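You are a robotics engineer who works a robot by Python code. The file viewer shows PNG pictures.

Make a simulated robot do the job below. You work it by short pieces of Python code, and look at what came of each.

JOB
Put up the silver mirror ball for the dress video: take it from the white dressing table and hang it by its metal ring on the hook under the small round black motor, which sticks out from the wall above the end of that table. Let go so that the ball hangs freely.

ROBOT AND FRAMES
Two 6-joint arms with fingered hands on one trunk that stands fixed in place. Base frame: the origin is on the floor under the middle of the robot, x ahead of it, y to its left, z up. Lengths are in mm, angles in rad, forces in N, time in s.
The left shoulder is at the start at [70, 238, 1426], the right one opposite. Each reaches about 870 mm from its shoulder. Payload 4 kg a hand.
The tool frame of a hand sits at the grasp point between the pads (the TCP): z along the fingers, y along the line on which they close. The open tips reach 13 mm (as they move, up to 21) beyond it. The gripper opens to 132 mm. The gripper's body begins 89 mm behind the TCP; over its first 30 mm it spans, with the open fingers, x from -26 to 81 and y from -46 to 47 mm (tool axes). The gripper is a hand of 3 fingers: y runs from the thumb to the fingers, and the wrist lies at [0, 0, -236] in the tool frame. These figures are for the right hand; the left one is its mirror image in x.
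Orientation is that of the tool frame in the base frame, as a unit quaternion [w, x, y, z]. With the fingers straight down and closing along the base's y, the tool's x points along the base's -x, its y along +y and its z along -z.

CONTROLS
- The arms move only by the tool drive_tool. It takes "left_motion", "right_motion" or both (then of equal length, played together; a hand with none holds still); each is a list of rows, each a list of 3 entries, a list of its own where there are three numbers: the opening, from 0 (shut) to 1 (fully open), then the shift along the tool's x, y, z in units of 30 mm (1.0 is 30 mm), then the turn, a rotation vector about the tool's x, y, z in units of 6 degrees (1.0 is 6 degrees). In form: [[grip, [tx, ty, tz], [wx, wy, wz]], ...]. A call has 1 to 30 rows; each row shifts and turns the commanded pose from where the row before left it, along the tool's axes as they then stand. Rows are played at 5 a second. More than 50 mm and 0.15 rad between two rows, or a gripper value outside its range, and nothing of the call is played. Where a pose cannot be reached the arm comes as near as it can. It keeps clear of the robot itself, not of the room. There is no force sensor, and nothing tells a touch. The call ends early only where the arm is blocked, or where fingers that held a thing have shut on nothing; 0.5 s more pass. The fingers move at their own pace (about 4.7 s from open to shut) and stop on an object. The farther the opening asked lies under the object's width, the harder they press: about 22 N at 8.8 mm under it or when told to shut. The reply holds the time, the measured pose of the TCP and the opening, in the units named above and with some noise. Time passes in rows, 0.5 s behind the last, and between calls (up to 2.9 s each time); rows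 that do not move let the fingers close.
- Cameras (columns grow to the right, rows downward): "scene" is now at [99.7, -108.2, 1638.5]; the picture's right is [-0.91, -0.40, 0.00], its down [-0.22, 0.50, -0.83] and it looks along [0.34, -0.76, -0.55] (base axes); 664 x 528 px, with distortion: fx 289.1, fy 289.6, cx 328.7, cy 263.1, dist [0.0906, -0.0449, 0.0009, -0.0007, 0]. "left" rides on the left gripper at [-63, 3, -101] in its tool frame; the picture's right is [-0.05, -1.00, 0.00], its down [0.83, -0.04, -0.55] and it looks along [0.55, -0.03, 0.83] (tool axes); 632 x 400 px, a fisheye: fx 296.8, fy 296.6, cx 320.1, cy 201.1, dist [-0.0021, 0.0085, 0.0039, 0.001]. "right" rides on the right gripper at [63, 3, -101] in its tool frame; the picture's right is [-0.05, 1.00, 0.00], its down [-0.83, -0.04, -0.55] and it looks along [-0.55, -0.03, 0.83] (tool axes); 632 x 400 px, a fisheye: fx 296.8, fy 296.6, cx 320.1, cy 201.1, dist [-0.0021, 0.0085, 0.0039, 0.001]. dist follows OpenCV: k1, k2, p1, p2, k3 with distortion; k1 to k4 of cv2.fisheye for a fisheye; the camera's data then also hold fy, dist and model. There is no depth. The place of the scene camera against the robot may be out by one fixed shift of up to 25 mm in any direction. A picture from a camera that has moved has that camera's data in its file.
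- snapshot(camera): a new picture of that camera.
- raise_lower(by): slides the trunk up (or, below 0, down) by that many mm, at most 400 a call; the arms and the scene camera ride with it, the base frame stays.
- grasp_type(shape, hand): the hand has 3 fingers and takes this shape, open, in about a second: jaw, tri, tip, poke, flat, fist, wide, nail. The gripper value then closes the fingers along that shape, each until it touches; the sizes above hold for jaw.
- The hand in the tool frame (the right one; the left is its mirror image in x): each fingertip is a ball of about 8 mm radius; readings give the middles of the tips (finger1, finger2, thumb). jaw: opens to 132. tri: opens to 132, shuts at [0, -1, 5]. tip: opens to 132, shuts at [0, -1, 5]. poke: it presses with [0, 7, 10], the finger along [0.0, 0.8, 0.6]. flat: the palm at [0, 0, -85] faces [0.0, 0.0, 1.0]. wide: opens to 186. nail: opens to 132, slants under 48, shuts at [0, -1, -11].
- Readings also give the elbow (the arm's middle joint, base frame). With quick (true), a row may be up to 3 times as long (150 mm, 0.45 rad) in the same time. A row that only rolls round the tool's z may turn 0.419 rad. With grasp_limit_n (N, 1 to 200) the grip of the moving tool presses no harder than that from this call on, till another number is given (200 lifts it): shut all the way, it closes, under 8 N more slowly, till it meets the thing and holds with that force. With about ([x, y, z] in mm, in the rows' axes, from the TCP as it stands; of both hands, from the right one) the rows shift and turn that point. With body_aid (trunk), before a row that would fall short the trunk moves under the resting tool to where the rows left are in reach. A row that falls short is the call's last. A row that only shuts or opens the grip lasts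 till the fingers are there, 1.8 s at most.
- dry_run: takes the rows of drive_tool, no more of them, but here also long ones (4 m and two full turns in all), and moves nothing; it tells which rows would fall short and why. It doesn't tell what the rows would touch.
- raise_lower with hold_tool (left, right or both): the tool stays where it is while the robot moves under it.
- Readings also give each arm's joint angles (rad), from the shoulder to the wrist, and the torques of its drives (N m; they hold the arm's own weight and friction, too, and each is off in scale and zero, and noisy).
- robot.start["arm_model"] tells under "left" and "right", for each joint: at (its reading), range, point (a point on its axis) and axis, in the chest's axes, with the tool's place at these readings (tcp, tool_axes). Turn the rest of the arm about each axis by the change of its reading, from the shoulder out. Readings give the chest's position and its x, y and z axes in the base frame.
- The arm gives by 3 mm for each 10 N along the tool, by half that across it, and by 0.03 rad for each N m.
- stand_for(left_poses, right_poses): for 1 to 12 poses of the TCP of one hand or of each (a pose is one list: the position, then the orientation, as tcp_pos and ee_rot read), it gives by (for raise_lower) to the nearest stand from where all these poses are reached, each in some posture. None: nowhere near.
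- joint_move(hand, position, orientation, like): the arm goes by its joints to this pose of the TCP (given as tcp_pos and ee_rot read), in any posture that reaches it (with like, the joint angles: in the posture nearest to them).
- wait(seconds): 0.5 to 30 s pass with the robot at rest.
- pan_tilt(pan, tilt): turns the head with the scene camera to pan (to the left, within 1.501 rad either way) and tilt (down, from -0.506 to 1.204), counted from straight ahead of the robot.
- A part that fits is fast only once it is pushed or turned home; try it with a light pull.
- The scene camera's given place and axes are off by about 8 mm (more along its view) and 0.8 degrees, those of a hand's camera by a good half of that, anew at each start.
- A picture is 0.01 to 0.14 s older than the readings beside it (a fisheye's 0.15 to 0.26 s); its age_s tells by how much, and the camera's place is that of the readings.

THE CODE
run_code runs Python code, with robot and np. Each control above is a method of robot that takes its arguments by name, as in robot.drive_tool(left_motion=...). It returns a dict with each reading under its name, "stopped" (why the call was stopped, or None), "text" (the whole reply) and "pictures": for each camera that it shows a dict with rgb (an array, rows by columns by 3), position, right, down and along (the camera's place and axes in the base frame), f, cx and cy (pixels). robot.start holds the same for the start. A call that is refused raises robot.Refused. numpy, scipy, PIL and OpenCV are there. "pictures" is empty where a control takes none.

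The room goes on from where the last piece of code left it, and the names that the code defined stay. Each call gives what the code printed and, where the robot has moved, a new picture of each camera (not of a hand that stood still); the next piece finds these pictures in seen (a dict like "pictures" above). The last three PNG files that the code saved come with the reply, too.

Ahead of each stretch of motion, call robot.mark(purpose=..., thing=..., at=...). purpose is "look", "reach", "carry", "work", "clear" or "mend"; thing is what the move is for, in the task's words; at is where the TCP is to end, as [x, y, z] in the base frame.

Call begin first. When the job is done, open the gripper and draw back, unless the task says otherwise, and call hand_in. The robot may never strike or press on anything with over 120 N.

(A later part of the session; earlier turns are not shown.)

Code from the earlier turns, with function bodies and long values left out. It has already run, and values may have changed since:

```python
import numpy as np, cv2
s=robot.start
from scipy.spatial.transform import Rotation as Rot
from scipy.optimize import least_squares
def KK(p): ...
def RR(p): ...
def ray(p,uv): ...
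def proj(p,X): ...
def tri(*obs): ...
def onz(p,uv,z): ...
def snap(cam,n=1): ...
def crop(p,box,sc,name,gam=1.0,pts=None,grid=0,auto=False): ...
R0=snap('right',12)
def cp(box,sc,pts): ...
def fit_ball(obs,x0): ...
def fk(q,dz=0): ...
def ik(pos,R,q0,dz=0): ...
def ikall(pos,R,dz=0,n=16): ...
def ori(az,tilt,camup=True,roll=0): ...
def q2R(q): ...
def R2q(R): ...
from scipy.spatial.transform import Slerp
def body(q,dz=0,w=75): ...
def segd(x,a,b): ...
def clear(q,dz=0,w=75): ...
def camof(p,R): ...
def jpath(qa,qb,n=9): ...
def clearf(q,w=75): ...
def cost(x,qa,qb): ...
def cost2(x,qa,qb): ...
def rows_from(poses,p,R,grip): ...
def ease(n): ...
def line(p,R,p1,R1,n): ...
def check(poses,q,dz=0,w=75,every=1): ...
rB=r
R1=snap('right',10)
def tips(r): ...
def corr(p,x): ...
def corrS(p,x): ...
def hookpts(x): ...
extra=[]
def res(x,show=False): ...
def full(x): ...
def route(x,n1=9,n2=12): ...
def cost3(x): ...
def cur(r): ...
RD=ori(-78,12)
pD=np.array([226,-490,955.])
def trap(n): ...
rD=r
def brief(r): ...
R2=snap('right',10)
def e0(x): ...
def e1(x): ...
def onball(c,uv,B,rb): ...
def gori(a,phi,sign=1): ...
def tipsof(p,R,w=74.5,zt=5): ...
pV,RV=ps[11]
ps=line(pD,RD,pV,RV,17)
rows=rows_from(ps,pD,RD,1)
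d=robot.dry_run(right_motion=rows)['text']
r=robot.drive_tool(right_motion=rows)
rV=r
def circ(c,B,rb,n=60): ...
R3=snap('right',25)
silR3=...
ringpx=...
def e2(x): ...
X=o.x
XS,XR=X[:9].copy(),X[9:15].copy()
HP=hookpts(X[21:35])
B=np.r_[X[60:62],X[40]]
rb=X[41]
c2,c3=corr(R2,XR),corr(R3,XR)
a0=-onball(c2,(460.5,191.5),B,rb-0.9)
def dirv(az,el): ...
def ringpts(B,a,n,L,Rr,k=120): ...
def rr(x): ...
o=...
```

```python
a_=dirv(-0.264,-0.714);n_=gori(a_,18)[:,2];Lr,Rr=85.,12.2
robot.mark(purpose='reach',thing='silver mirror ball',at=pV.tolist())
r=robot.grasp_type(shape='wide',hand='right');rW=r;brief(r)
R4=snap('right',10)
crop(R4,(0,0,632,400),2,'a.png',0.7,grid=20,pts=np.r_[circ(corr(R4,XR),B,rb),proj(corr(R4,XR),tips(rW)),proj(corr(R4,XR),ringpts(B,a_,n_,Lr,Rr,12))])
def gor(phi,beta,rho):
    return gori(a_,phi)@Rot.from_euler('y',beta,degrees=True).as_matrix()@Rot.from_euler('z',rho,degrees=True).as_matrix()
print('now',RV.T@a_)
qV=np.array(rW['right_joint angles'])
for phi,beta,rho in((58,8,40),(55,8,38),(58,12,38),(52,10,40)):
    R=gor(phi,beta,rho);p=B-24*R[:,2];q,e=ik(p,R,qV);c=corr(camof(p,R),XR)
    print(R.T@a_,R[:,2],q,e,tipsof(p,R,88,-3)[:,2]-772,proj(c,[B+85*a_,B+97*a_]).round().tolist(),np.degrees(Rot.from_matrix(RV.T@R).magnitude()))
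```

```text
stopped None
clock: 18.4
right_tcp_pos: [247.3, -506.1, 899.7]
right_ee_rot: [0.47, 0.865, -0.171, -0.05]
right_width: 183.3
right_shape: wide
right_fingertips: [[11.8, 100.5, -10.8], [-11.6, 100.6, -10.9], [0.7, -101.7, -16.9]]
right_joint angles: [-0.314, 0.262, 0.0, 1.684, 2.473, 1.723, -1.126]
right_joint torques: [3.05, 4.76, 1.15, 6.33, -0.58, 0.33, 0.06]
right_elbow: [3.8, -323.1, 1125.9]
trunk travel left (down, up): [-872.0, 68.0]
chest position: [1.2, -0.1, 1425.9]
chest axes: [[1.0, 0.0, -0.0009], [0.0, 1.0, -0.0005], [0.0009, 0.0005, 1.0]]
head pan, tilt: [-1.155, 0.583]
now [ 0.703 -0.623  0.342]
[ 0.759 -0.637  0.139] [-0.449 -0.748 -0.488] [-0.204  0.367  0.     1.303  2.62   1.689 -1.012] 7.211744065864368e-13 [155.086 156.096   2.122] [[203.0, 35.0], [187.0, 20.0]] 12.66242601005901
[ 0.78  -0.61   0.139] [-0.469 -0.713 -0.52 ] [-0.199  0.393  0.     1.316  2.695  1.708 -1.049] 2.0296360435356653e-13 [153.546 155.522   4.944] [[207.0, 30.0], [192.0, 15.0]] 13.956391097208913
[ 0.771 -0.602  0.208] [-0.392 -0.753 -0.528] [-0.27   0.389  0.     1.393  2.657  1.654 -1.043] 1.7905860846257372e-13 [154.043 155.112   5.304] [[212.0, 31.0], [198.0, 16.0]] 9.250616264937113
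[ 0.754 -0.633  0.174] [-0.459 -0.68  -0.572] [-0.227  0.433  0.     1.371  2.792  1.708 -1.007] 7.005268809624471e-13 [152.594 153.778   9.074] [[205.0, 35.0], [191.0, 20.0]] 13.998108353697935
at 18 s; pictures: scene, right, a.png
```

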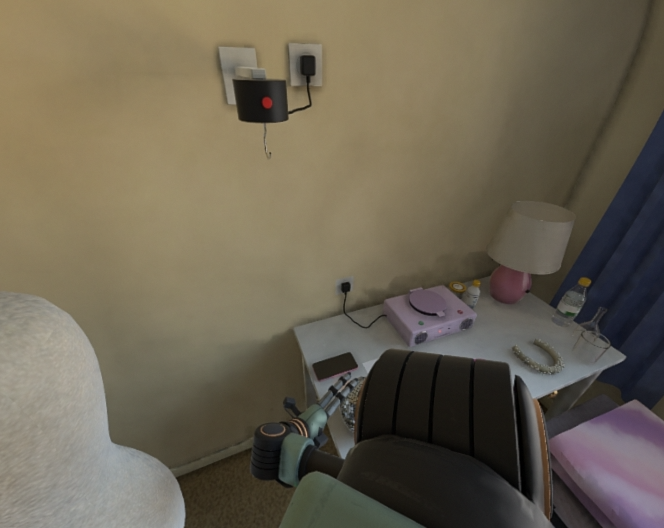

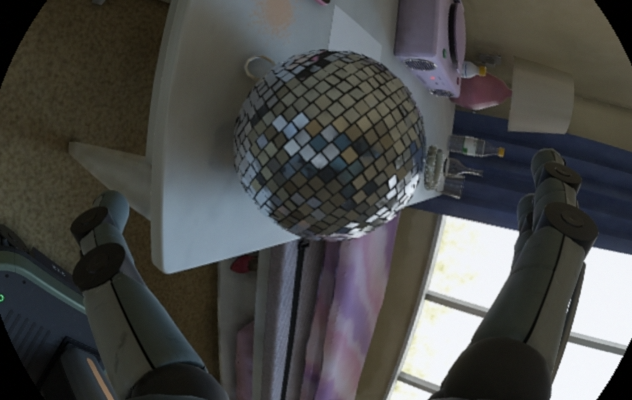

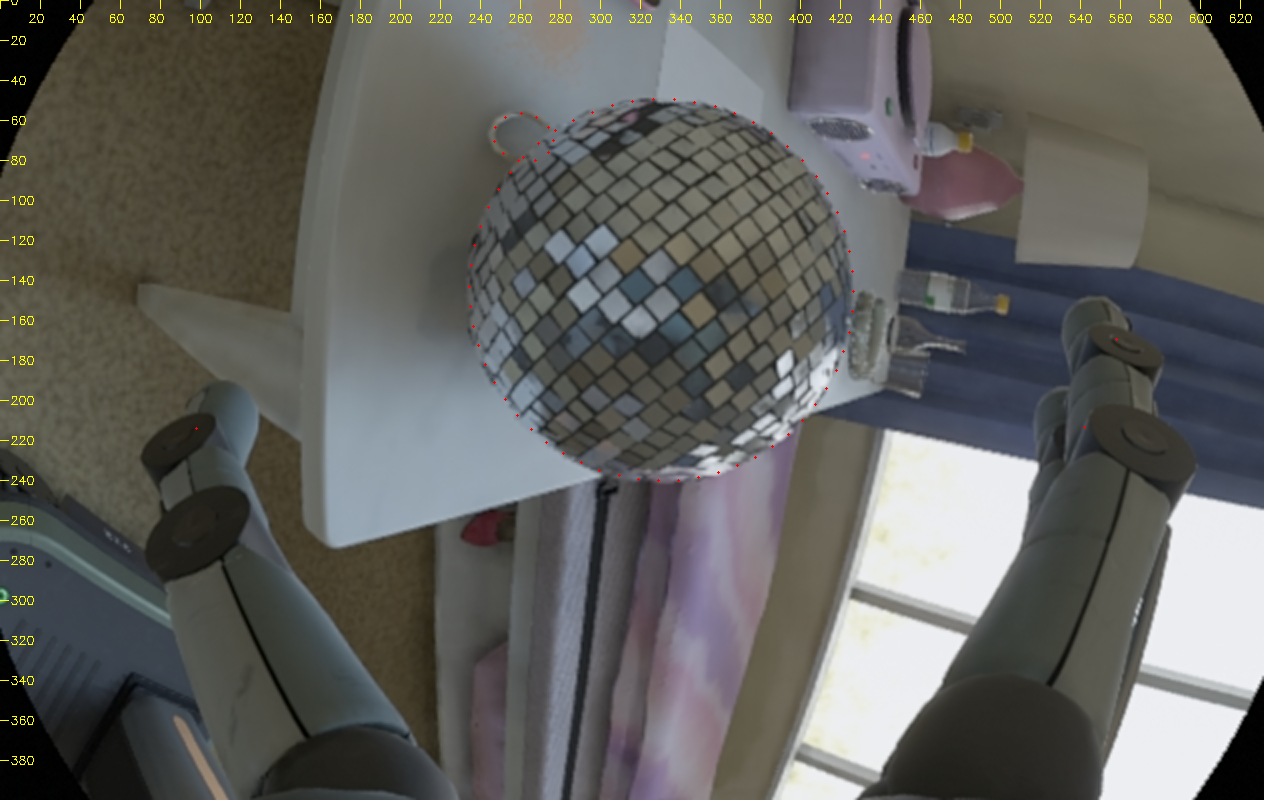

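```python
RG=gor(55,11,37);pG=B-21*RG[:,2]
ps=line(pV,RV,pG,RG,11);check(ps,qV,every=5)
for p,R in ps[4:]: T=tipsof(p,R,86,-2);print((R.T@(B-p)).round(),(np.linalg.norm(T-B,axis=1)-81.5).round(),round(T[2,2]-772))
rows=rows_from(ps,pV,RV,0.84)
d=robot.dry_run(right_motion=rows)['text'];print(d);assert 'every row' in d
robot.mark(purpose='reach',thing='silver mirror ball',at=pG.tolist())
r=robot.drive_tool(right_motion=rows);rG=r;brief(r);print(pG,R2q(RG))
R5=snap('right',10)
def over(p,r,B,a,n,name='a.png',box=(0,0,632,400),sc=2,hook=False):
    c=corr(p,XR);pts=np.r_[circ(c,B,rb),proj(c,tips(r)),proj(c,ringpts(B,a,n,Lr,Rr,13))]
    if hook: pts=np.r_[pts,proj(c,HP)]
    crop(p,box,sc,name,0.7,grid=20,pts=pts)
over(R5,rG,B,a_,n_)
```

```text
0 [ 246. -508.  897.] [-0.315  0.269  0.     1.677  2.488  1.724 -1.122] 0.0 {'motor': 434, 'hook': 435, 'form': 133, 'trunk': 58, 'ball': 42}
5 [ 221. -543.  871.] [-0.289  0.359  0.     1.531  2.632  1.713 -1.076] 0.0 {'motor': 434, 'hook': 435, 'form': 163, 'trunk': 58, 'ball': 8}
10 [ 200. -572.  849.] [-0.249  0.414  0.     1.375  2.728  1.674 -1.058] 0.0 {'motor': 434, 'hook': 435, 'form': 191, 'trunk': 58, 'ball': -11}
[-12.   2.  74.] [34. 32. 35.] 35
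[-9.  2. 62.] [27. 25. 27.] 29
[-5.  1. 51.] [20. 19. 21.] 23
[-3.  1. 40.] [15. 14. 15.] 17
[-1.  0. 32.] [11. 11. 11.] 12
[-0.  0. 25.] [9. 9. 9.] 9
[ 0.  0. 21.] [8. 8. 8.] 7
every row is in reach
right fingertips at the last pose, as now bent (base frame): [[195.0, -621.0, 937.0], [174.0, -610.0, 939.0], [228.0, -508.0, 773.0]]
stopped None
clock: 21.6
right_tcp_pos: [201.0, -573.1, 849.4]
right_ee_rot: [0.452, 0.858, -0.195, -0.147]
right_width: 155.2
right_shape: wide
right_fingertips: [[11.8, 86.1, -1.8], [-12.2, 86.1, -2.0], [-0.2, -87.5, -2.6]]
right_joint angles: [-0.251, 0.415, 0.0, 1.379, 2.726, 1.676, -1.058]
right_joint torques: [3.22, 7.99, 1.06, 5.46, -0.52, 0.6, 0.06]
right_elbow: [25.5, -367.1, 1135.1]
right joints allow a turn about the tool's z of: [4.014, -1.92]
trunk travel left (down, up): [-872.0, 68.0]
chest position: [1.3, -0.5, 1425.9]
chest axes: [[1.0, 0.0, -0.001], [0.0, 1.0, -0.0003], [0.001, 0.0003, 1.0]]
head pan, tilt: [-1.155, 0.583]
[ 199.902 -572.012  849.248] [0.4510643374156942, 0.8586137077361705, -0.19497928362196304, -0.14596761064548813]
at 22 s; pictures: scene, right, a.png
```

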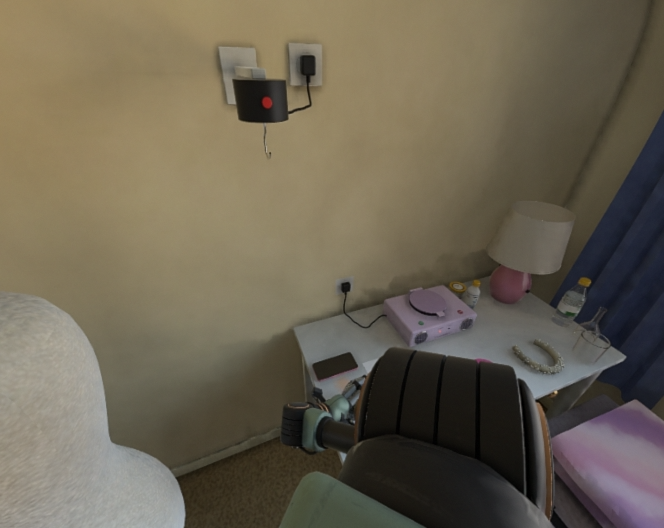

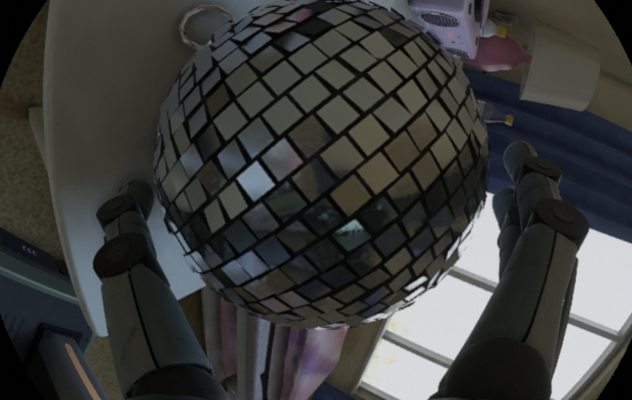

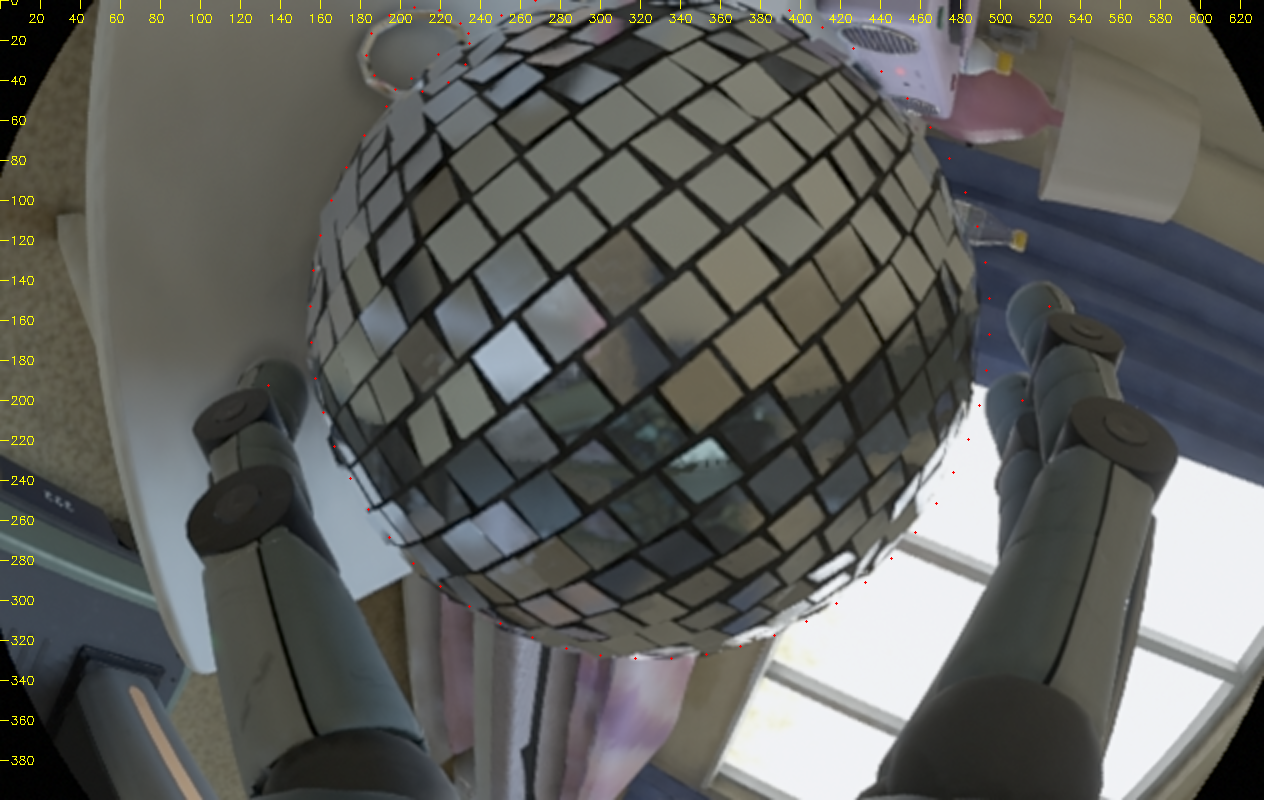

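```python
silR5=cp((0,0),2,[(500,17),(420,75),(360,135),(322,215),(306,320),(315,395),(340,470),(385,545),(450,600),(520,635),(600,655),(680,658),(760,640),(840,590),(915,515),(960,430),(977,330),(972,250),(945,160),(905,105),(840,45),(780,13)])
tipR5=cp((0,0),2,[(1040,316),(1017,407),(274,393)]);tipR4=cp((0,0),2,[(1095,330),(1066,422),(226,414)])
def e3(x):
    c=corr(R5,x[9:15]);v=np.r_[x[60:62],x[40]]-c['position'];D=np.linalg.norm(v)
    return np.array([295*(np.arccos(ray(c,uv)@v/D)-np.arcsin(x[41]/D)) for uv in silR5])/2
def e4(x): return np.r_[(proj(corr(R5,x[9:15]),tips(rG))-tipR5).ravel(),(proj(corr(R4,x[9:15]),tips(rW))-tipR4).ravel()]/3
extra[:]=[e0,e1,e2,e3,e4]
o=least_squares(res,X,x_scale='jac');X=o.x;res(X,True)
print('S',X[:9],'\nR',X[9:15],'\nhook',np.degrees(X[23]),'ball',X[38:42],X[60:]);print(hookpts(X[21:35]));print(X[42:60].reshape(6,3)[:,2])
XS,XR=X[:9].copy(),X[9:15].copy();HP=hookpts(X[21:35]);B=np.r_[X[60:62],X[40]];rb=X[41]
pm,Rm=cur(rG);print('ball in tool',Rm.T@(B-pm),np.linalg.norm(tips(rG)-B,axis=1)-rb-8)
for rr_,pp in((s,R0),(rB,R1),(rD,R2),(rV,R3),(rW,R4),(rG,R5)):
    p,R=cur(rr_);print(R.T@(pp['position']-p),R.T@pp['along'])
```

```text
prior [-0.1  0.2  0.3 -0.3  0.7 -0.4  0.2  0.  -0.6 -0.5  1.3 -0.6  0.2 -1.  -0.7 -0.2 -0.1  0.3 -0.  -0.9 -0.3]
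tipR [-0.4  0.7  0.1  1.   0.5  2.  -1.7  0.3 -1.1  0.4  0.5  1.4]
tipS [ 0.5  0.6 -0.4  0.3 -0.2 -1.  -0.4  0.6 -1.2  0.6 -1.5 -0.8]
feat [-0.1  0.5  0.4  0.7  0.7 -1.   0.6  0.4 -0.1  1.   0.7 -0.1 -0.3 -0.4  0.2 -0.5 -0.1  0.2  0.1  0.1  0.6 -0.4 -0.6 -0.4 -0.2  0.5 -0.7  0.5 -0.3  0.  -1.
 -0.1  0.3  0.7  0.1  0.4]
flat [ 0.   0.2 -0.3 -0.1]
hook [ 0.   0.1  0.1  0.   0.2  0.3  0.2  0.1 -0.  -0.1  1.1  0.1  0.1  0.2  0.3 -0.   0.9  0.9  0.7  0.1 -0.1 -0.2  0.2  0.4]
motor [ 0.7  0.5  0.3 -0.2  0.3  0.5 -0.1  0.4  0.3 -1.4 -1.4 -1.1  1.7  1.3  1.6 -0.3 -0.5  0.6 -0.1  0.1 -0.4 -0.3]
ball [ 0.6  0.7  0.5 -0.2 -0.1  0.2  0.5  0.8  0.8  0.7  0.6  0.2  0.5  0.7  0.1 -0.6 -0.6  0.1 -0.1  0.2  0.1  0.5  0.4 -0.2 -0.2  0.1 -0.1  0.1 -0.   0.2 -0.3]
e0 [-0.3  0.1  0.4 -0.2  0.5 -0.7  1.   0.2 -0.3 -0.3]
e1 [-0.3  0.7 -2.3 -1.5 -2.4  0.4  0.8 -0.1  1.1  0.1  1.   1.1  0.7 -1.2 -0.8 -0.3  0.6 -0.2 -0.1 -0.1  0.4 -0.  -0.2 -1.  -0.1  0.2  0.7  0.8]
e2 [ 0.3 -0.5 -1.5 -1.4 -2.   0.1 -0.2 -0.6 -1.  -1.5 -1.6 -1.2 -0.4  0.4  0.7  0.7  0.9  0.5  0.8  1.4  1.3  1.4  1.6  0.6]
e3 [ 0.2 -0.7  1.1  1.   0.7  0.5  0.9  1.8  1.1  0.5  0.2  0.6  0.5 -1.3 -1.5 -1.4 -1.7 -1.1  0.5 -0.   0.1 -0.2]
e4 [ 0.6 -1.6  0.1 -1.4 -0.2 -1.   2.6  1.3  2.3  0.6 -4.   2.5]
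S [-0.559  1.124  2.439 -0.003  0.007 -0.004  2.282  0.268 -5.818] 
R [-1.381  4.031 -2.36   0.001 -0.006 -0.004] 
hook -46.465676926809586 ball [ 248.41  -603.797  837.166   74.117] [ 190.892 -586.704]
[[ 427.03  -582.047 1499.115]
 [ 432.75  -588.067 1488.47 ]
 [ 447.603 -603.701 1481.287]
 [ 458.96  -615.653 1489.599]
 [ 460.326 -617.092 1515.362]
 [ 446.965 -603.029 1529.42 ]]
[763.211 902.05  773.448 773.834 763.138 763.392]
ball in tool [-1.613 -1.139 20.809] [8.998 8.675 7.371]
[  64.796    3.529 -101.271] [-0.556 -0.027  0.831]
[ 64.556   2.441 -99.318] [-0.556 -0.027  0.831]
[  61.021    4.506 -101.067] [-0.553 -0.031  0.833]
[ 62.754   2.524 -99.481] [-0.552 -0.029  0.833]
[ 62.926   2.327 -99.355] [-0.554 -0.027  0.832]
[ 60.332   3.02  -99.354] [-0.554 -0.029  0.832]
at 22 s; pictures: none, as the robot has not moved
```

```python
r=robot.drive_tool(right_motion=[[0,[0,0,0],[0,0,0]]]*2);rC=r;brief(r)
R6=snap('right',10)
over(R6,rC,B,a_,n_)
```

```text
stopped None
clock: 23.2
right_tcp_pos: [201.3, -570.7, 849.1]
right_ee_rot: [0.452, 0.858, -0.195, -0.146]
right_width: 134.8
right_shape: wide
right_fingertips: [[11.9, 76.2, 3.9], [-11.8, 76.1, 3.9], [0.1, -77.4, 3.9]]
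right_joint angles: [-0.251, 0.415, 0.0, 1.381, 2.728, 1.677, -1.058]
right_joint torques: [2.02, 9.15, 1.16, 4.71, -0.31, 0.41, 0.05]
right_elbow: [25.5, -367.1, 1135.1]
right joints allow a turn about the tool's z of: [4.014, -1.92]
trunk travel left (down, up): [-872.0, 68.0]
chest position: [1.3, 0.1, 1425.9]
chest axes: [[1.0, 0.0001, -0.001], [-0.0001, 1.0, -0.0007], [0.001, 0.0007, 1.0]]
head pan, tilt: [-1.155, 0.583]
at 23 s; pictures: scene, right, a.png
```

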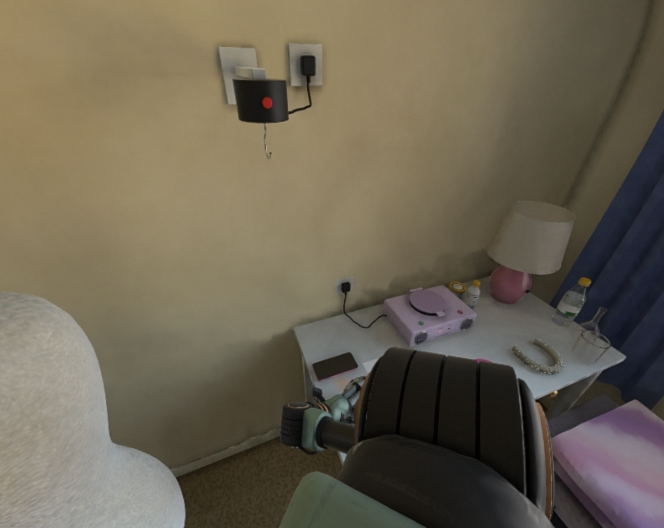

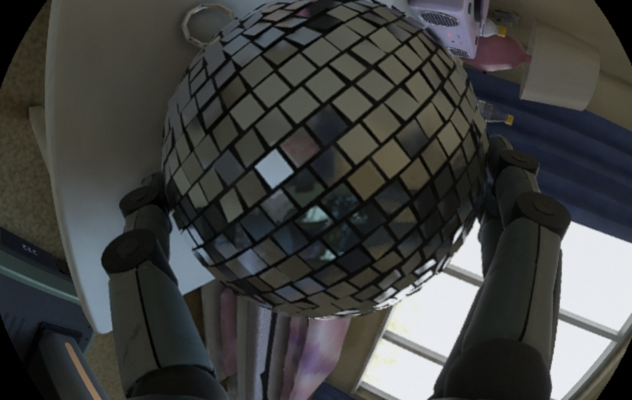

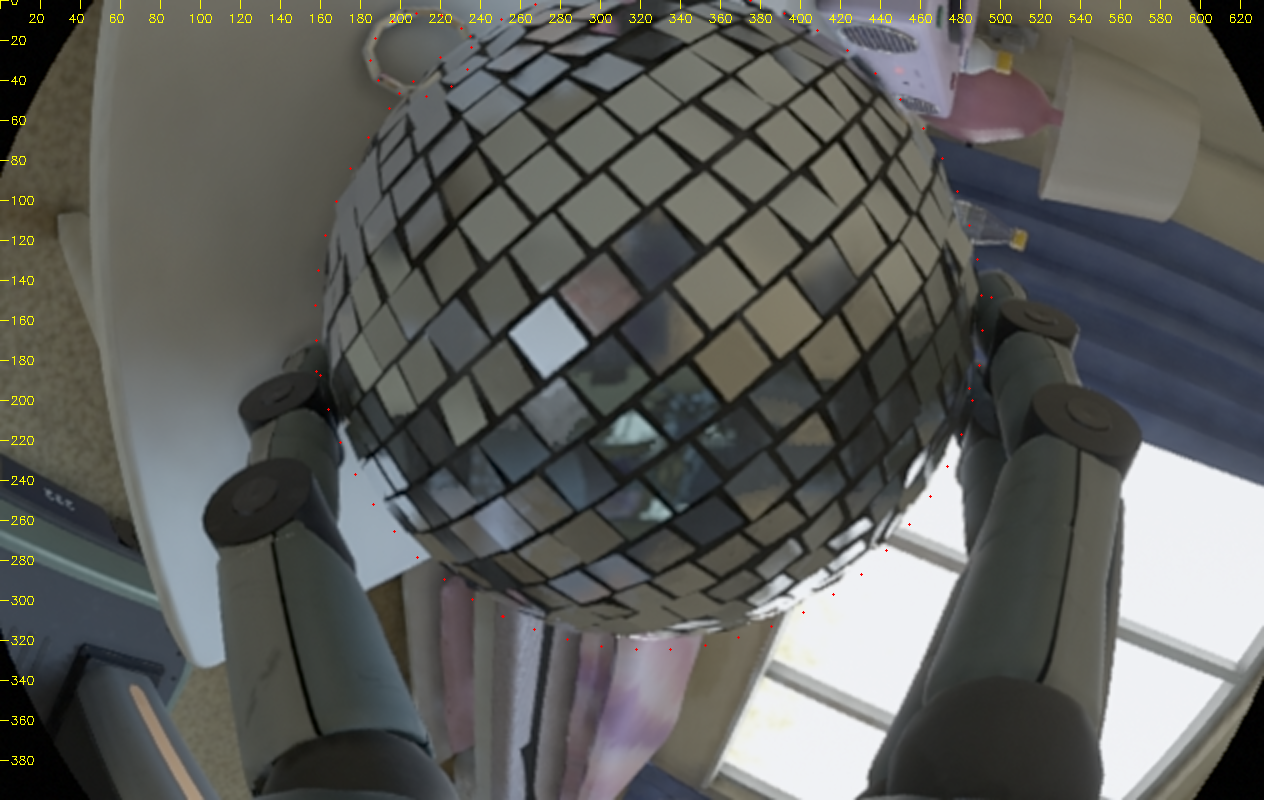

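```python
pL=pG+[2,3,22]
ps=line(pG,RG,pL,RG,4);rows=rows_from(ps,pG,RG,0)
robot.mark(purpose='carry',thing='silver mirror ball',at=pL.tolist())
r=robot.drive_tool(right_motion=rows);rL=r;brief(r)
R7=snap('right',10)
a=np.dstack([R6['rgb'].mean(2),R7['rgb'].mean(2),R7['rgb'].mean(2)])
crop(dict(rgb=a),(0,0,632,400),2,'a.png',0.7)
```

```text
stopped None
clock: 24.5
right_tcp_pos: [202.4, -570.3, 870.3]
right_ee_rot: [0.452, 0.858, -0.194, -0.146]
right_width: 129.5
right_shape: wide
right_fingertips: [[12.4, 74.9, 4.0], [-11.5, 75.3, 3.3], [0.0, -79.1, 3.6]]
right_joint angles: [-0.281, 0.442, 0.0, 1.475, 2.752, 1.742, -1.077]
right_joint torques: [3.25, 9.7, 1.15, 5.98, -0.83, 0.95, 0.07]
right_elbow: [17.9, -371.5, 1139.3]
right joints allow a turn about the tool's z of: [4.014, -1.92]
trunk travel left (down, up): [-872.0, 68.0]
chest position: [0.9, -0.3, 1425.4]
chest axes: [[1.0, 0.0, -0.0011], [0.0, 1.0, 0.0001], [0.0011, -0.0001, 1.0]]
head pan, tilt: [-1.155, 0.583]
at 24 s; pictures: scene, right, a.png
```

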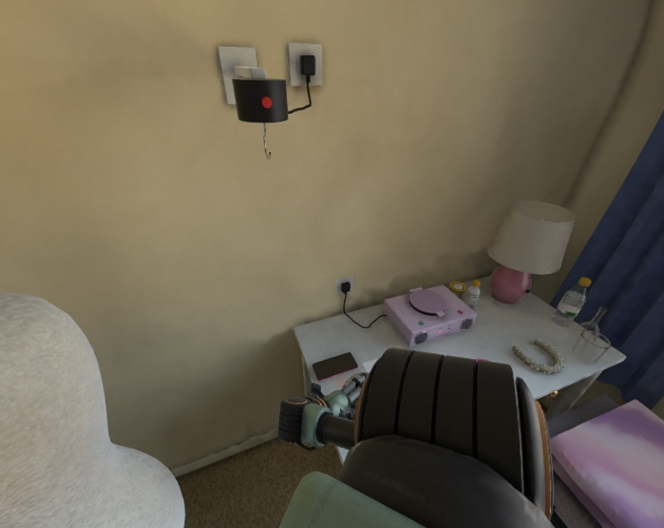

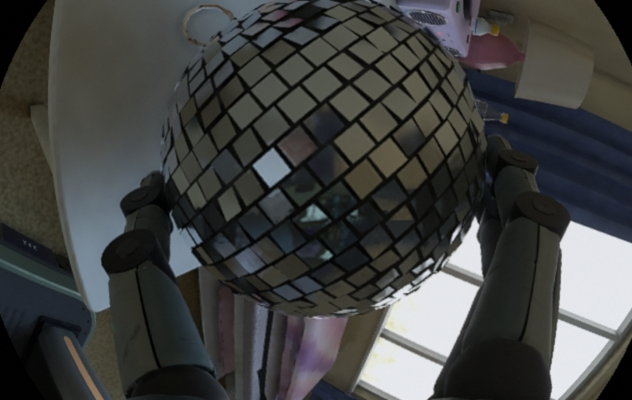

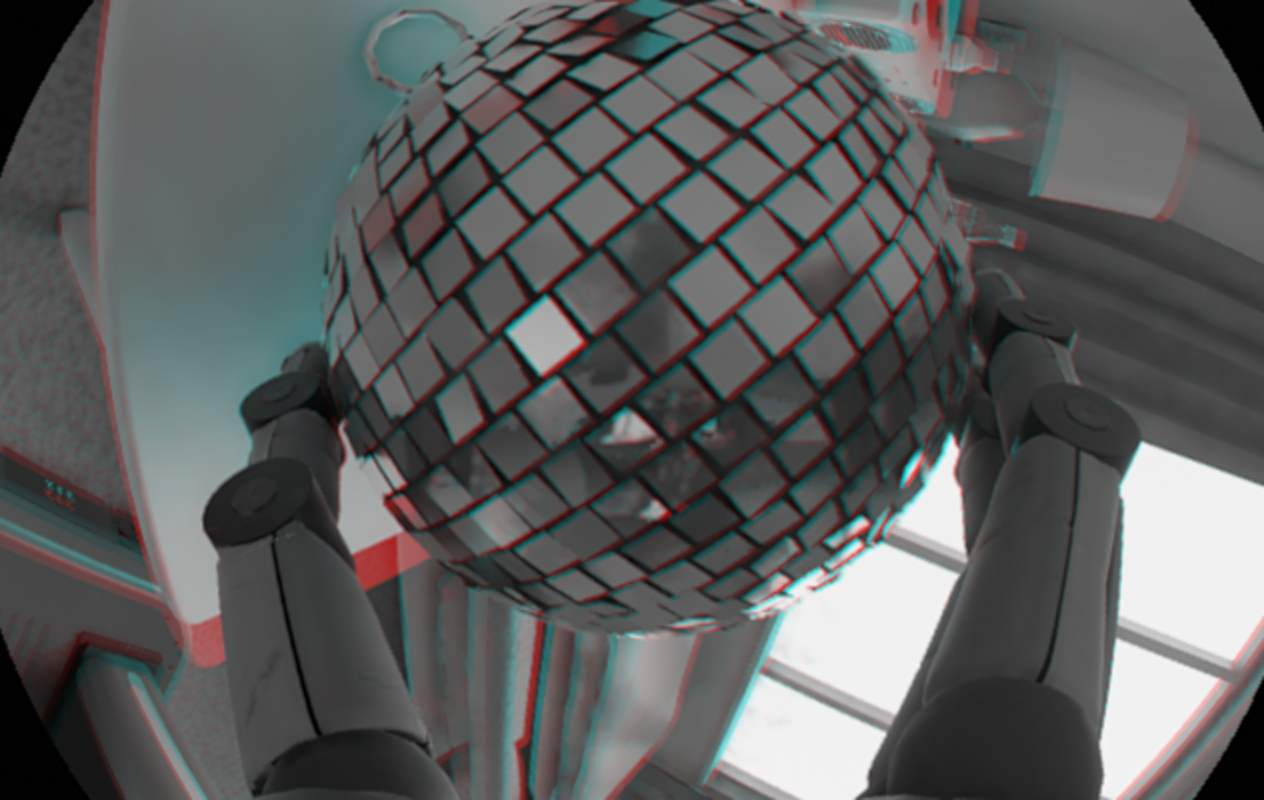

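```python
R7=snap('right',20)
crop(R7,(170,0,250,60),13,'a.png',0.9,grid=5,auto=True)
crop(R7,(150,0,500,330),3,'b.png',0.6,grid=20)
```

```text
at 24 s; pictures: a.png, b.png
```

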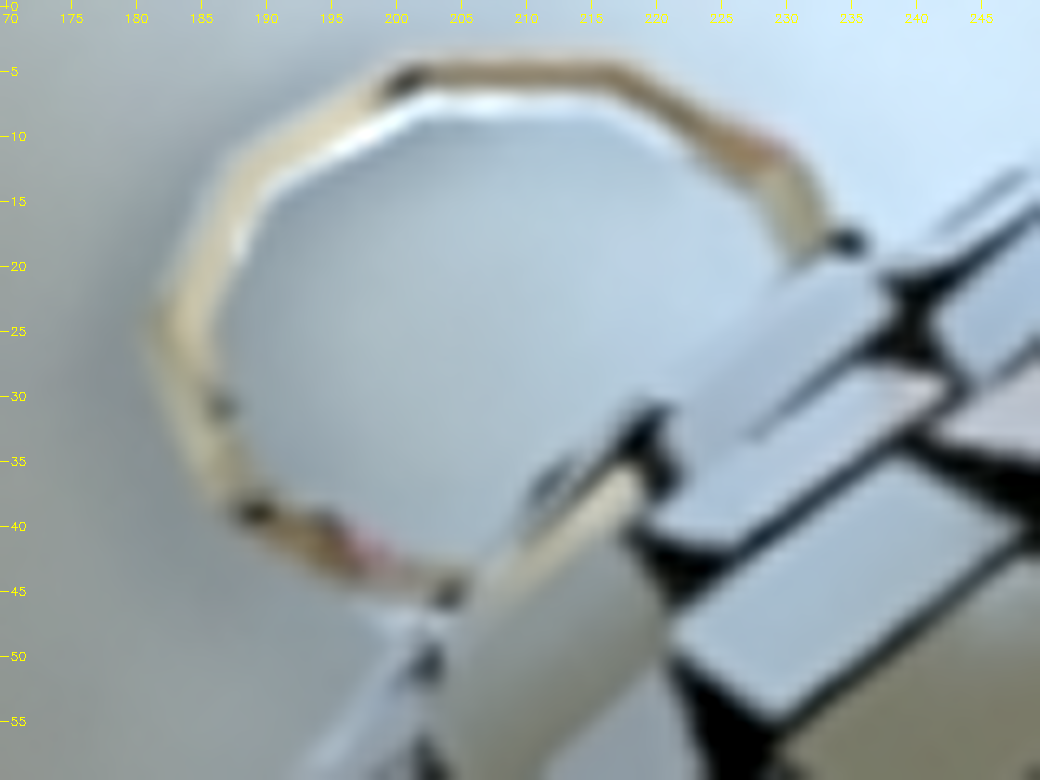

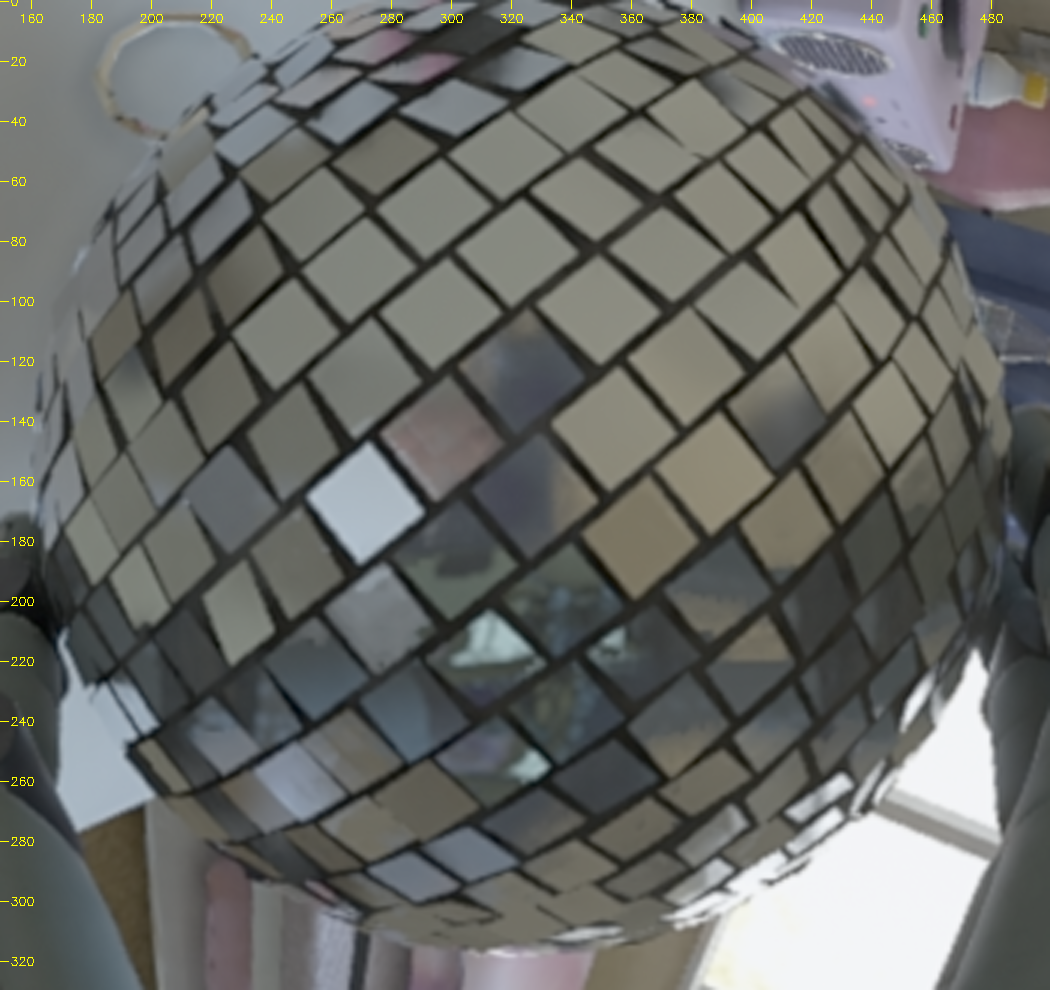

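```python
Mn=np.array([[-0.05,0.9987,0],[-0.832,-0.0417,-0.553],[-0.5535,-0.028,0.832]]).T;U,_,Vt=np.linalg.svd(Mn);Mn=U@Vt;tn=np.array([63,3,-101.])
def tool_of(p):
    A=RR(p);U,_,Vt=np.linalg.svd(A);R=U@Vt@Mn.T;return p['position']-R@tn,R
CT=dict(R7);CT.update(position=tn,right=Mn[:,0],down=Mn[:,1],along=Mn[:,2]);CT=corr(CT,XR)
sil7=cp((150,0),3,[(345,12),(210,98),(120,190),(72,270),(35,410),(35,510),(62,650),(130,765),(220,860),(330,918),(430,945),(510,955),(620,942),(750,903),(850,830),(930,735),(975,645),(1008,470),(1003,375),(962,265),(905,175),(810,88),(755,45),(670,3)])
xb,fb=fit_ball([(CT,sil7)],[0,0,24,74]);Bt=CT['position']+(xb[:3]-CT['position'])*rb/xb[3];print(Bt,fb.round(1))
lat=[[(160,735),(230,668),(320,610),(425,520),(510,440),(600,368),(690,305),(790,225),(850,180)],
[(100,588),(180,505),(275,393),(380,312),(450,252),(530,190),(600,143),(680,85)],
[(215,785),(330,712),(425,642),(530,565),(640,475),(725,405),(830,312),(885,250)],
[(370,872),(480,818),(560,765),(700,657),(770,595),(840,525),(915,440)]]
N=[np.array([onball(CT,uv,Bt,rb-1.2) for uv in cp((150,0),3,l)]) for l in lat]
A=np.vstack([n-n.mean(0) for n in N]);ax=np.linalg.svd(A)[2][-1];ax*=np.sign(ax[0]);print(ax,RG.T@a_,[(n@ax).round(2) for n in N])
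vert=np.array(cp((170,0),13,[(440,590),(235,500),(180,335),(245,180),(410,90),(612,88),(775,165)]))
def frame(x):
    a=dirv(x[0],x[1]);u=np.cross([0,0,1.],a);u/=np.linalg.norm(u);w=np.cross(a,u);n=np.cos(x[2])*w+np.sin(x[2])*u;return a,n
def vr(x):
    a,n=frame(x);t=(np.arange(-3,4)*np.radians(36)+x[5])[:,None]
    V=Bt+x[3]*a+x[4]*(np.cos(t)*a+np.sin(t)*np.cross(n,a))
    return np.r_[(proj(CT,V)-vert).ravel()/0.5,(a-ax)/0.02]
for p0 in(-0.6,0.6):
    o=least_squares(vr,[np.arctan2(ax[1],ax[0]),np.arcsin(ax[2]),p0,85,12.5,0]);print(o.x,o.cost,frame(o.x),RG.T@n_,o.fun.round(1))
```

```text
[ 0.88  -1.185 24.124] [ 1.1 -1.2 -0.1  0.6 -0.2 -0.9  1.   0.2  1.4 -0.2 -1.2 -0.6 -1.4  1.1  0.4  0.2 -0.1  0.1  1.5 -0.  -0.6 -2.3 -0.2  1.4]
[ 0.76  -0.599  0.254] [ 0.784 -0.591  0.191] [array([0.11, 0.12, 0.1 , 0.1 , 0.11, 0.11, 0.1 , 0.1 , 0.09]), array([0.32, 0.31, 0.32, 0.31, 0.32, 0.32, 0.32, 0.34]), array([-0.  , -0.  , -0.  , -0.01, -0.01, -0.01, -0.01, -0.01]), array([-0.24, -0.23, -0.23, -0.22, -0.22, -0.22, -0.22])]
[-0.661  0.247 -0.771 89.383 13.528 -0.397] 5.712966932037002 (array([ 0.765, -0.595,  0.245]), array([-0.566, -0.443,  0.695])) [-0.484 -0.389  0.784] [-1.5 -0.6  1.9 -0.7 -0.5  0.7 -0.7  0.7 -0.5 -0.2 -0.1 -0.6  1.2  0.6  0.3  0.2 -0.5]
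[-0.661  0.247 -0.771 89.383 13.528 -0.397] 5.712966932058115 (array([ 0.765, -0.595,  0.245]), array([-0.566, -0.443,  0.695])) [-0.484 -0.389  0.784] [-1.5 -0.6  1.9 -0.7 -0.5  0.7 -0.7  0.7 -0.5 -0.2 -0.1 -0.6  1.2  0.6  0.3  0.2 -0.5]
at 24 s; pictures: none, as the robot has not moved
```

```python
at,nt=frame(o.x);Lr=o.x[3];Rr=13.0
HX=X[21:35].copy();psi=np.radians(-46);uh=np.array([np.cos(psi),np.sin(psi),0]);vh=np.cross([0,0,1.],uh);H0=np.r_[HX[:2],0]
def hpose(d,z,tau,yaw=0,lat=0):
    t=np.radians(tau);a=np.cos(t)*np.array([0,0,1.])+np.sin(t)*uh;n=np.cos(t)*uh-np.sin(t)*np.array([0,0,1.])
    n=Rot.from_rotvec(a*np.radians(yaw)).apply(n)
    R=np.array([a,n,np.cross(a,n)]).T@np.array([at,nt,np.cross(at,nt)])
    return H0+d*uh+lat*vh+[0,0,z]-R@(Bt+Lr*at),R
def hookdense(): return np.vstack([np.linspace(a,b,25) for a,b in zip(HP[:-1],HP[1:])])
def gaps(p,R):
    h=hookdense();Bw=p+R@Bt;rp=ringpts(Bw,R@at,R@nt,Lr,Rr)
    return round(np.linalg.norm(h[:,None]-rp[None],axis=2).min()-2.7,1),round(np.linalg.norm(h-Bw,axis=1).min()-rb-1.4,1)
qL=np.array(rL['right_joint angles']);qq=np.array([0.3,0.7,0,2.1,2.3,1.8,0])
print([( round((h-H0)@uh,1),round(h[2],1)) for h in HP])
for yaw in(0,6):
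  for w in((-56,1502,18),(-29,1498,18),(-22,1491,17),(-12,1484,11),(0,1477,2),(1,1471.5,0)):
    p,R=hpose(*w,yaw=yaw);qq,e=ik(p,R,qq);print(w,p.round(),R[:,2].round(2),qq.round(2),round(e,1),gaps(p,R),clear(qq))
```

```text
[(np.float64(-28.9), np.float64(1499.1)), (np.float64(-20.6), np.float64(1488.5)), (np.float64(0.9), np.float64(1481.3)), (np.float64(17.4), np.float64(1489.6)), (np.float64(19.4), np.float64(1515.4)), (np.float64(0.0), np.float64(1529.4))]
(-56, 1502, 18) [ 388. -519. 1415.] [ 0.03 -1.    0.02] [ 0.36  0.35  0.    2.3   1.85  1.77 -0.61] 0.0 (np.float64(24.9), np.float64(19.8)) {'motor': 95, 'hook': 54, 'form': 70, 'trunk': 58, 'ball': 261}
(-29, 1498, 18) [ 406. -538. 1411.] [ 0.03 -1.    0.02] [ 0.38  0.44  0.    2.22  1.94  1.8  -0.53] 0.0 (np.float64(8.8), np.float64(8.1)) {'motor': 91, 'hook': 45, 'form': 68, 'trunk': 58, 'ball': 256}
(-22, 1491, 17) [ 412. -544. 1403.] [ 0.03 -1.    0.03] [ 0.36  0.45  0.    2.19  1.95  1.79 -0.47] 0.0 (np.float64(8.4), np.float64(11.9)) {'motor': 96, 'hook': 47, 'form': 65, 'trunk': 58, 'ball': 252}
(-12, 1484, 11) [ 426. -558. 1392.] [ 0.02 -0.99  0.11] [ 0.31  0.49  0.    2.11  1.94  1.72 -0.28] 0.0 (np.float64(8.7), np.float64(14.6)) {'motor': 101, 'hook': 50, 'form': 59, 'trunk': 58, 'ball': 246}
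(0, 1477, 2) [ 444. -578. 1381.] [ 0.   -0.98  0.22] [ 0.28  0.51  0.    1.97  1.87  1.63 -0.02] 0.0 (np.float64(5.3), np.float64(18.2)) {'motor': 107, 'hook': 56, 'form': 59, 'trunk': 58, 'ball': 243}
(1, 1471.5, 0) [ 447. -581. 1375.] [-0.   -0.97  0.24] [0.27 0.51 0.   1.94 1.84 1.61 0.05] 0.0 (np.float64(0.1), np.float64(23.7)) {'motor': 111, 'hook': 60, 'form': 60, 'trunk': 58, 'ball': 243}
(-56, 1502, 18) [ 385. -519. 1416.] [ 0.12 -0.99 -0.  ] [ 0.32  0.44  0.    2.39  2.    1.83 -0.59] 0.0 (np.float64(24.7), np.float64(19.8)) {'motor': 96, 'hook': 57, 'form': 92, 'trunk': 58, 'ball': 249}
(-29, 1498, 18) [ 404. -538. 1412.] [ 0.12 -0.99 -0.  ] [ 0.33  0.54  0.    2.31  2.1   1.86 -0.49] 0.0 (np.float64(8.8), np.float64(8.1)) {'motor': 91, 'hook': 47, 'form': 89, 'trunk': 58, 'ball': 248}
(-22, 1491, 17) [ 410. -545. 1404.] [ 0.12 -0.99  0.01] [ 0.3   0.56  0.    2.28  2.11  1.84 -0.42] 0.0 (np.float64(8.3), np.float64(11.9)) {'motor': 96, 'hook': 49, 'form': 85, 'trunk': 58, 'ball': 246}
(-12, 1484, 11) [ 423. -558. 1393.] [ 0.12 -0.99  0.09] [ 0.24  0.59  0.    2.2   2.08  1.75 -0.23] 0.0 (np.float64(8.7), np.float64(14.6)) {'motor': 101, 'hook': 51, 'form': 78, 'trunk': 58, 'ball': 241}
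(0, 1477, 2) [ 442. -578. 1381.] [ 0.1  -0.97  0.22] [0.2  0.6  0.   2.07 1.99 1.63 0.02] 0.0 (np.float64(5.3), np.float64(18.2)) {'motor': 106, 'hook': 56, 'form': 75, 'trunk': 58, 'ball': 240}
(1, 1471.5, 0) [ 445. -581. 1375.] [ 0.1  -0.96  0.24] [0.18 0.59 0.   2.03 1.96 1.6  0.08] 0.0 (np.float64(0.1), np.float64(23.7)) {'motor': 111, 'hook': 60, 'form': 75, 'trunk': 58, 'ball': 239}
at 24 s; pictures: none, as the robot has not moved
```

```python
YAW=4
pH,RH=hpose(-56,1501,10,YAW);qH,e=ik(pH,RH,qq);print(pH,qH,e)
pK=pL+np.array([60,60,200]);pK2=pH+np.array([-15,15,-190])
sl=Slerp([0,1],Rot.from_matrix([RG,RH]));print(np.degrees(Rot.from_matrix(RG.T@RH).magnitude()))
def trap(n,k=3):
    v=np.minimum(1,np.minimum(np.arange(1,n+1),np.arange(n,0,-1))/k);return np.minimum(1,np.cumsum(v)/v.sum())
ps=[((1-t)**3*pL+3*t*(1-t)**2*pK+3*t*t*(1-t)*pK2+t**3*pH,sl(t).as_matrix()) for t in trap(28,5)]
def check2(ps,q):
    for i,(p,R) in enumerate(ps):
        q,e=ik(p,R,q);c=clear(q);print(i,p.round(),R[:,2].round(2),q.round(2),round(e,1),[float(g) for g in gaps(p,R)],c['form'],c['trunk'])
check2(ps,qL)
print()
F=[fk(qL+(qH-qL)*t)[:2] for t in np.linspace(0,1,11)];check2(F,qL)
```

```text
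[ 394.67  -527.9   1408.907] [ 0.25   0.45   0.     2.306  1.917  1.725 -0.381] 1.8729997671891886e-13
124.40605320033193
0 [ 203. -568.  876.] [-0.42 -0.72 -0.55] [-0.29  0.45  0.    1.5   2.76  1.75 -1.07] 0.0 [697.1, 593.9] 186 58
1 [ 207. -565.  886.] [-0.4  -0.73 -0.56] [-0.31  0.45  0.    1.56  2.76  1.77 -1.04] 0.0 [684.1, 583.6] 183 58
2 [ 211. -560.  901.] [-0.38 -0.74 -0.56] [-0.33  0.47  0.    1.63  2.76  1.8  -1.01] 0.0 [664.7, 568.1] 179 58
3 [ 218. -555.  920.] [-0.34 -0.75 -0.56] [-0.36  0.48  0.    1.72  2.76  1.83 -0.96] 0.0 [638.8, 547.5] 174 58
4 [ 227. -549.  944.] [-0.3  -0.77 -0.56] [-0.39  0.5   0.    1.82  2.75  1.87 -0.9 ] 0.0 [606.5, 522.1] 168 58
5 [ 236. -544.  967.] [-0.26 -0.79 -0.56] [-0.4   0.52  0.    1.91  2.73  1.91 -0.85] 0.0 [574.1, 496.8] 162 58
6 [ 245. -539.  990.] [-0.22 -0.8  -0.55] [-0.41  0.53  0.    1.99  2.71  1.94 -0.8 ] 0.0 [541.6, 471.6] 157 58
7 [ 255. -535. 1013.] [-0.18 -0.82 -0.54] [-0.41  0.55  0.    2.05  2.68  1.96 -0.76] 0.0 [508.9, 446.6] 151 58
8 [ 265. -532. 1035.] [-0.14 -0.84 -0.52] [-0.4   0.55  0.    2.11  2.65  1.98 -0.72] 0.0 [476.1, 421.8] 145 58
9 [ 275. -528. 1057.] [-0.11 -0.86 -0.5 ] [-0.39  0.56  0.    2.17  2.61  2.   -0.7 ] 0.0 [443.2, 397.1] 140 58
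10 [ 285. -526. 1079.] [-0.07 -0.87 -0.48] [-0.37  0.55  0.    2.21  2.56  2.01 -0.68] 1.1 [410.5, 372.5] 134 58
11 [ 295. -523. 1101.] [-0.04 -0.89 -0.46] [-0.35  0.54  0.    2.24  2.5   2.01 -0.66] 2.2 [378.0, 348.0] 128 58
12 [ 305. -522. 1122.] [-0.01 -0.9  -0.43] [-0.32  0.52  0.    2.27  2.44  2.01 -0.65] 2.1 [345.9, 323.7] 123 58
13 [ 315. -520. 1144.] [ 0.02 -0.92 -0.39] [-0.29  0.52  0.    2.3   2.4   2.01 -0.64] 0.9 [314.1, 299.5] 118 58
14 [ 325. -519. 1165.] [ 0.04 -0.93 -0.36] [-0.25  0.51  0.    2.32  2.35  2.   -0.63] 0.0 [282.8, 275.4] 113 58
15 [ 334. -519. 1187.] [ 0.07 -0.95 -0.32] [-0.21  0.5   0.    2.34  2.29  1.98 -0.63] 0.0 [252.0, 251.3] 107 58
16 [ 343. -518. 1208.] [ 0.08 -0.96 -0.28] [-0.17  0.48  0.    2.35  2.24  1.96 -0.62] 0.0 [221.7, 227.4] 102 58
17 [ 351. -519. 1230.] [ 0.1  -0.97 -0.24] [-0.13  0.47  0.    2.36  2.19  1.94 -0.6 ] 0.0 [192.0, 203.5] 96 58
18 [ 359. -519. 1251.] [ 0.11 -0.97 -0.2 ] [-0.09  0.46  0.    2.36  2.14  1.91 -0.59] 0.0 [162.9, 179.7] 91 58
19 [ 367. -520. 1273.] [ 0.12 -0.98 -0.15] [-0.04  0.45  0.    2.36  2.1   1.88 -0.57] 0.0 [134.7, 155.9] 86 58
20 [ 373. -520. 1295.] [ 0.12 -0.99 -0.11] [ 0.    0.44  0.    2.36  2.06  1.86 -0.54] 0.0 [107.5, 132.1] 82 58
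21 [ 379. -522. 1317.] [ 0.12 -0.99 -0.06] [ 0.05  0.44  0.    2.35  2.03  1.83 -0.52] 0.0 [81.5, 108.4] 78 58
22 [ 385. -523. 1339.] [ 0.12 -0.99 -0.02] [ 0.1   0.43  0.    2.34  1.99  1.8  -0.49] 0.0 [56.1, 84.7] 75 58
23 [ 389. -524. 1362.] [ 0.11 -0.99  0.03] [ 0.15  0.44  0.    2.33  1.97  1.77 -0.45] 0.0 [33.5, 61.2] 74 58
24 [ 392. -526. 1381.] [ 0.1  -0.99  0.06] [ 0.19  0.44  0.    2.32  1.94  1.75 -0.43] 0.0 [22.1, 42.6] 73 58
25 [ 393. -527. 1395.] [ 0.1  -0.99  0.09] [ 0.22  0.44  0.    2.31  1.93  1.74 -0.4 ] 0.0 [18.5, 28.9] 73 58
26 [ 394. -528. 1404.] [ 0.09 -0.99  0.1 ] [ 0.24  0.45  0.    2.31  1.92  1.73 -0.39] 0.0 [22.6, 19.9] 73 58
27 [ 395. -528. 1409.] [ 0.09 -0.99  0.11] [ 0.25  0.45  0.    2.31  1.92  1.73 -0.38] 0.0 [25.9, 15.5] 73 58

0 [ 202. -570.  872.] [-0.43 -0.72 -0.55] [-0.28  0.44  0.    1.48  2.75  1.74 -1.08] 0.0 [703.0, 598.7] 187 58
1 [ 261. -573.  908.] [-0.31 -0.78 -0.54] [-0.23  0.44  0.    1.56  2.67  1.74 -1.01] 0.0 [637.7, 542.5] 158 58
2 [ 313. -575.  953.] [-0.2  -0.83 -0.51] [-0.17  0.44  0.    1.64  2.58  1.74 -0.94] 0.0 [568.4, 483.6] 132 58
3 [ 357. -574. 1004.] [-0.1  -0.88 -0.47] [-0.12  0.44  0.    1.72  2.5   1.74 -0.87] 0.0 [495.4, 422.3] 111 58
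4 [ 393. -572. 1060.] [-0.01 -0.92 -0.4 ] [-0.07  0.45  0.    1.81  2.42  1.74 -0.8 ] 0.0 [419.3, 359.3] 93 58
5 [ 419. -568. 1119.] [ 0.06 -0.94 -0.32] [-0.02  0.45  0.    1.89  2.33  1.73 -0.73] 0.0 [340.7, 295.1] 78 58
6 [ 434. -562. 1181.] [ 0.11 -0.97 -0.24] [ 0.04  0.45  0.    1.97  2.25  1.73 -0.66] 0.0 [260.7, 230.7] 67 58
7 [ 439. -555. 1242.] [ 0.13 -0.98 -0.14] [ 0.09  0.45  0.    2.06  2.17  1.73 -0.59] 0.0 [180.3, 167.3] 60 58
8 [ 434. -547. 1302.] [ 0.14 -0.99 -0.05] [ 0.14  0.45  0.    2.14  2.08  1.73 -0.52] 0.0 [101.1, 107.1] 57 58
9 [ 419. -538. 1358.] [ 0.12 -0.99  0.03] [ 0.2   0.45  0.    2.22  2.    1.73 -0.45] 0.0 [31.2, 54.9] 61 58
10 [ 395. -528. 1409.] [ 0.09 -0.99  0.11] [ 0.25  0.45  0.    2.31  1.92  1.73 -0.38] 0.0 [25.9, 15.5] 73 58
at 24 s; pictures: none, as the robot has not moved
```

```python
pH,RH=hpose(-62,1500,10,YAW)
pK=pL+np.array([140,25,150]);pK2=pH+np.array([-10,15,-200])
sl=Slerp([0,1],Rot.from_matrix([RG,RH]))
ps=[((1-t)**3*pL+3*t*(1-t)**2*pK+3*t*t*(1-t)*pK2+t**3*pH,sl(t).as_matrix()) for t in trap(30,5)]
q=qL;worst=[]
for p,R in ps:
    q,e=ik(p,R,q);worst.append([e,q[5],q[4],-min(gaps(p,R)),-clear(q)['form']])
worst=np.max(worst,0);print(worst);assert worst[0]<0.1 and worst[1]<1.95 and worst[3]<-18
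rows=rows_from(ps,pL,RG,0)
d=robot.dry_run(right_motion=rows)['text'];print(d);assert 'every row' in d
robot.mark(purpose='carry',thing='silver mirror ball',at=pH.tolist())
r=robot.drive_tool(right_motion=rows);rH=r;brief(r);print(pH,R2q(RH))
R8=snap('right',15);S8=snap('scene',15)
def views(Rp,Sp):
    p,R=tool_of(Rp);print('tool',p);Bw=p+R@Bt;rp=ringpts(Bw,R@at,R@nt,Lr,Rr,13)
    c=corr(Rp,XR);crop(Rp,(130,0,290,100),7,'a.png',0.9,grid=10,auto=True,pts=np.r_[proj(c,rp),proj(c,HP),circ(c,Bw,rb)])
    c=corrS(Sp,XS);crop(Sp,(215,105,335,265),7,'b.png',0.9,grid=10,auto=True,pts=np.r_[proj(c,rp),proj(c,HP),circ(c,Bw,rb)])
views(R8,S8)
```

```text
[  0.      1.915   2.753 -19.8   -72.   ]
every row is in reach
right fingertips at the last pose, as now bent (base frame): [[321.0, -537.0, 1379.0], [334.0, -538.0, 1359.0], [457.0, -517.0, 1448.0]]
stopped None
clock: 31.1
right_tcp_pos: [390.4, -523.7, 1406.1]
right_ee_rot: [0.338, 0.351, -0.565, 0.666]
right_width: 129.5
right_shape: wide
right_fingertips: [[12.4, 74.9, 4.0], [-11.5, 75.3, 3.3], [0.2, -76.6, 2.3]]
right_joint angles: [0.234, 0.435, 0.0, 2.33, 1.897, 1.721, -0.391]
right_joint torques: [12.44, 7.55, 1.09, 5.0, -0.77, -1.55, 0.02]
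right_elbow: [167.6, -371.8, 1150.9]
right joints allow a turn about the tool's z of: [3.316, -2.618]
trunk travel left (down, up): [-872.0, 68.0]
chest position: [2.9, 0.4, 1425.3]
chest axes: [[1.0, 0.0, -0.0017], [0.0, 1.0, -0.0002], [0.0017, 0.0002, 1.0]]
head pan, tilt: [-1.155, 0.583]
[ 390.502 -523.584 1407.907] [0.33645858948604895, 0.35091310372953444, -0.5663280639807642, 0.6655284630575637]
tool [ 390.253 -523.903 1405.126]
at 31 s; pictures: scene, right, a.png, b.png
```

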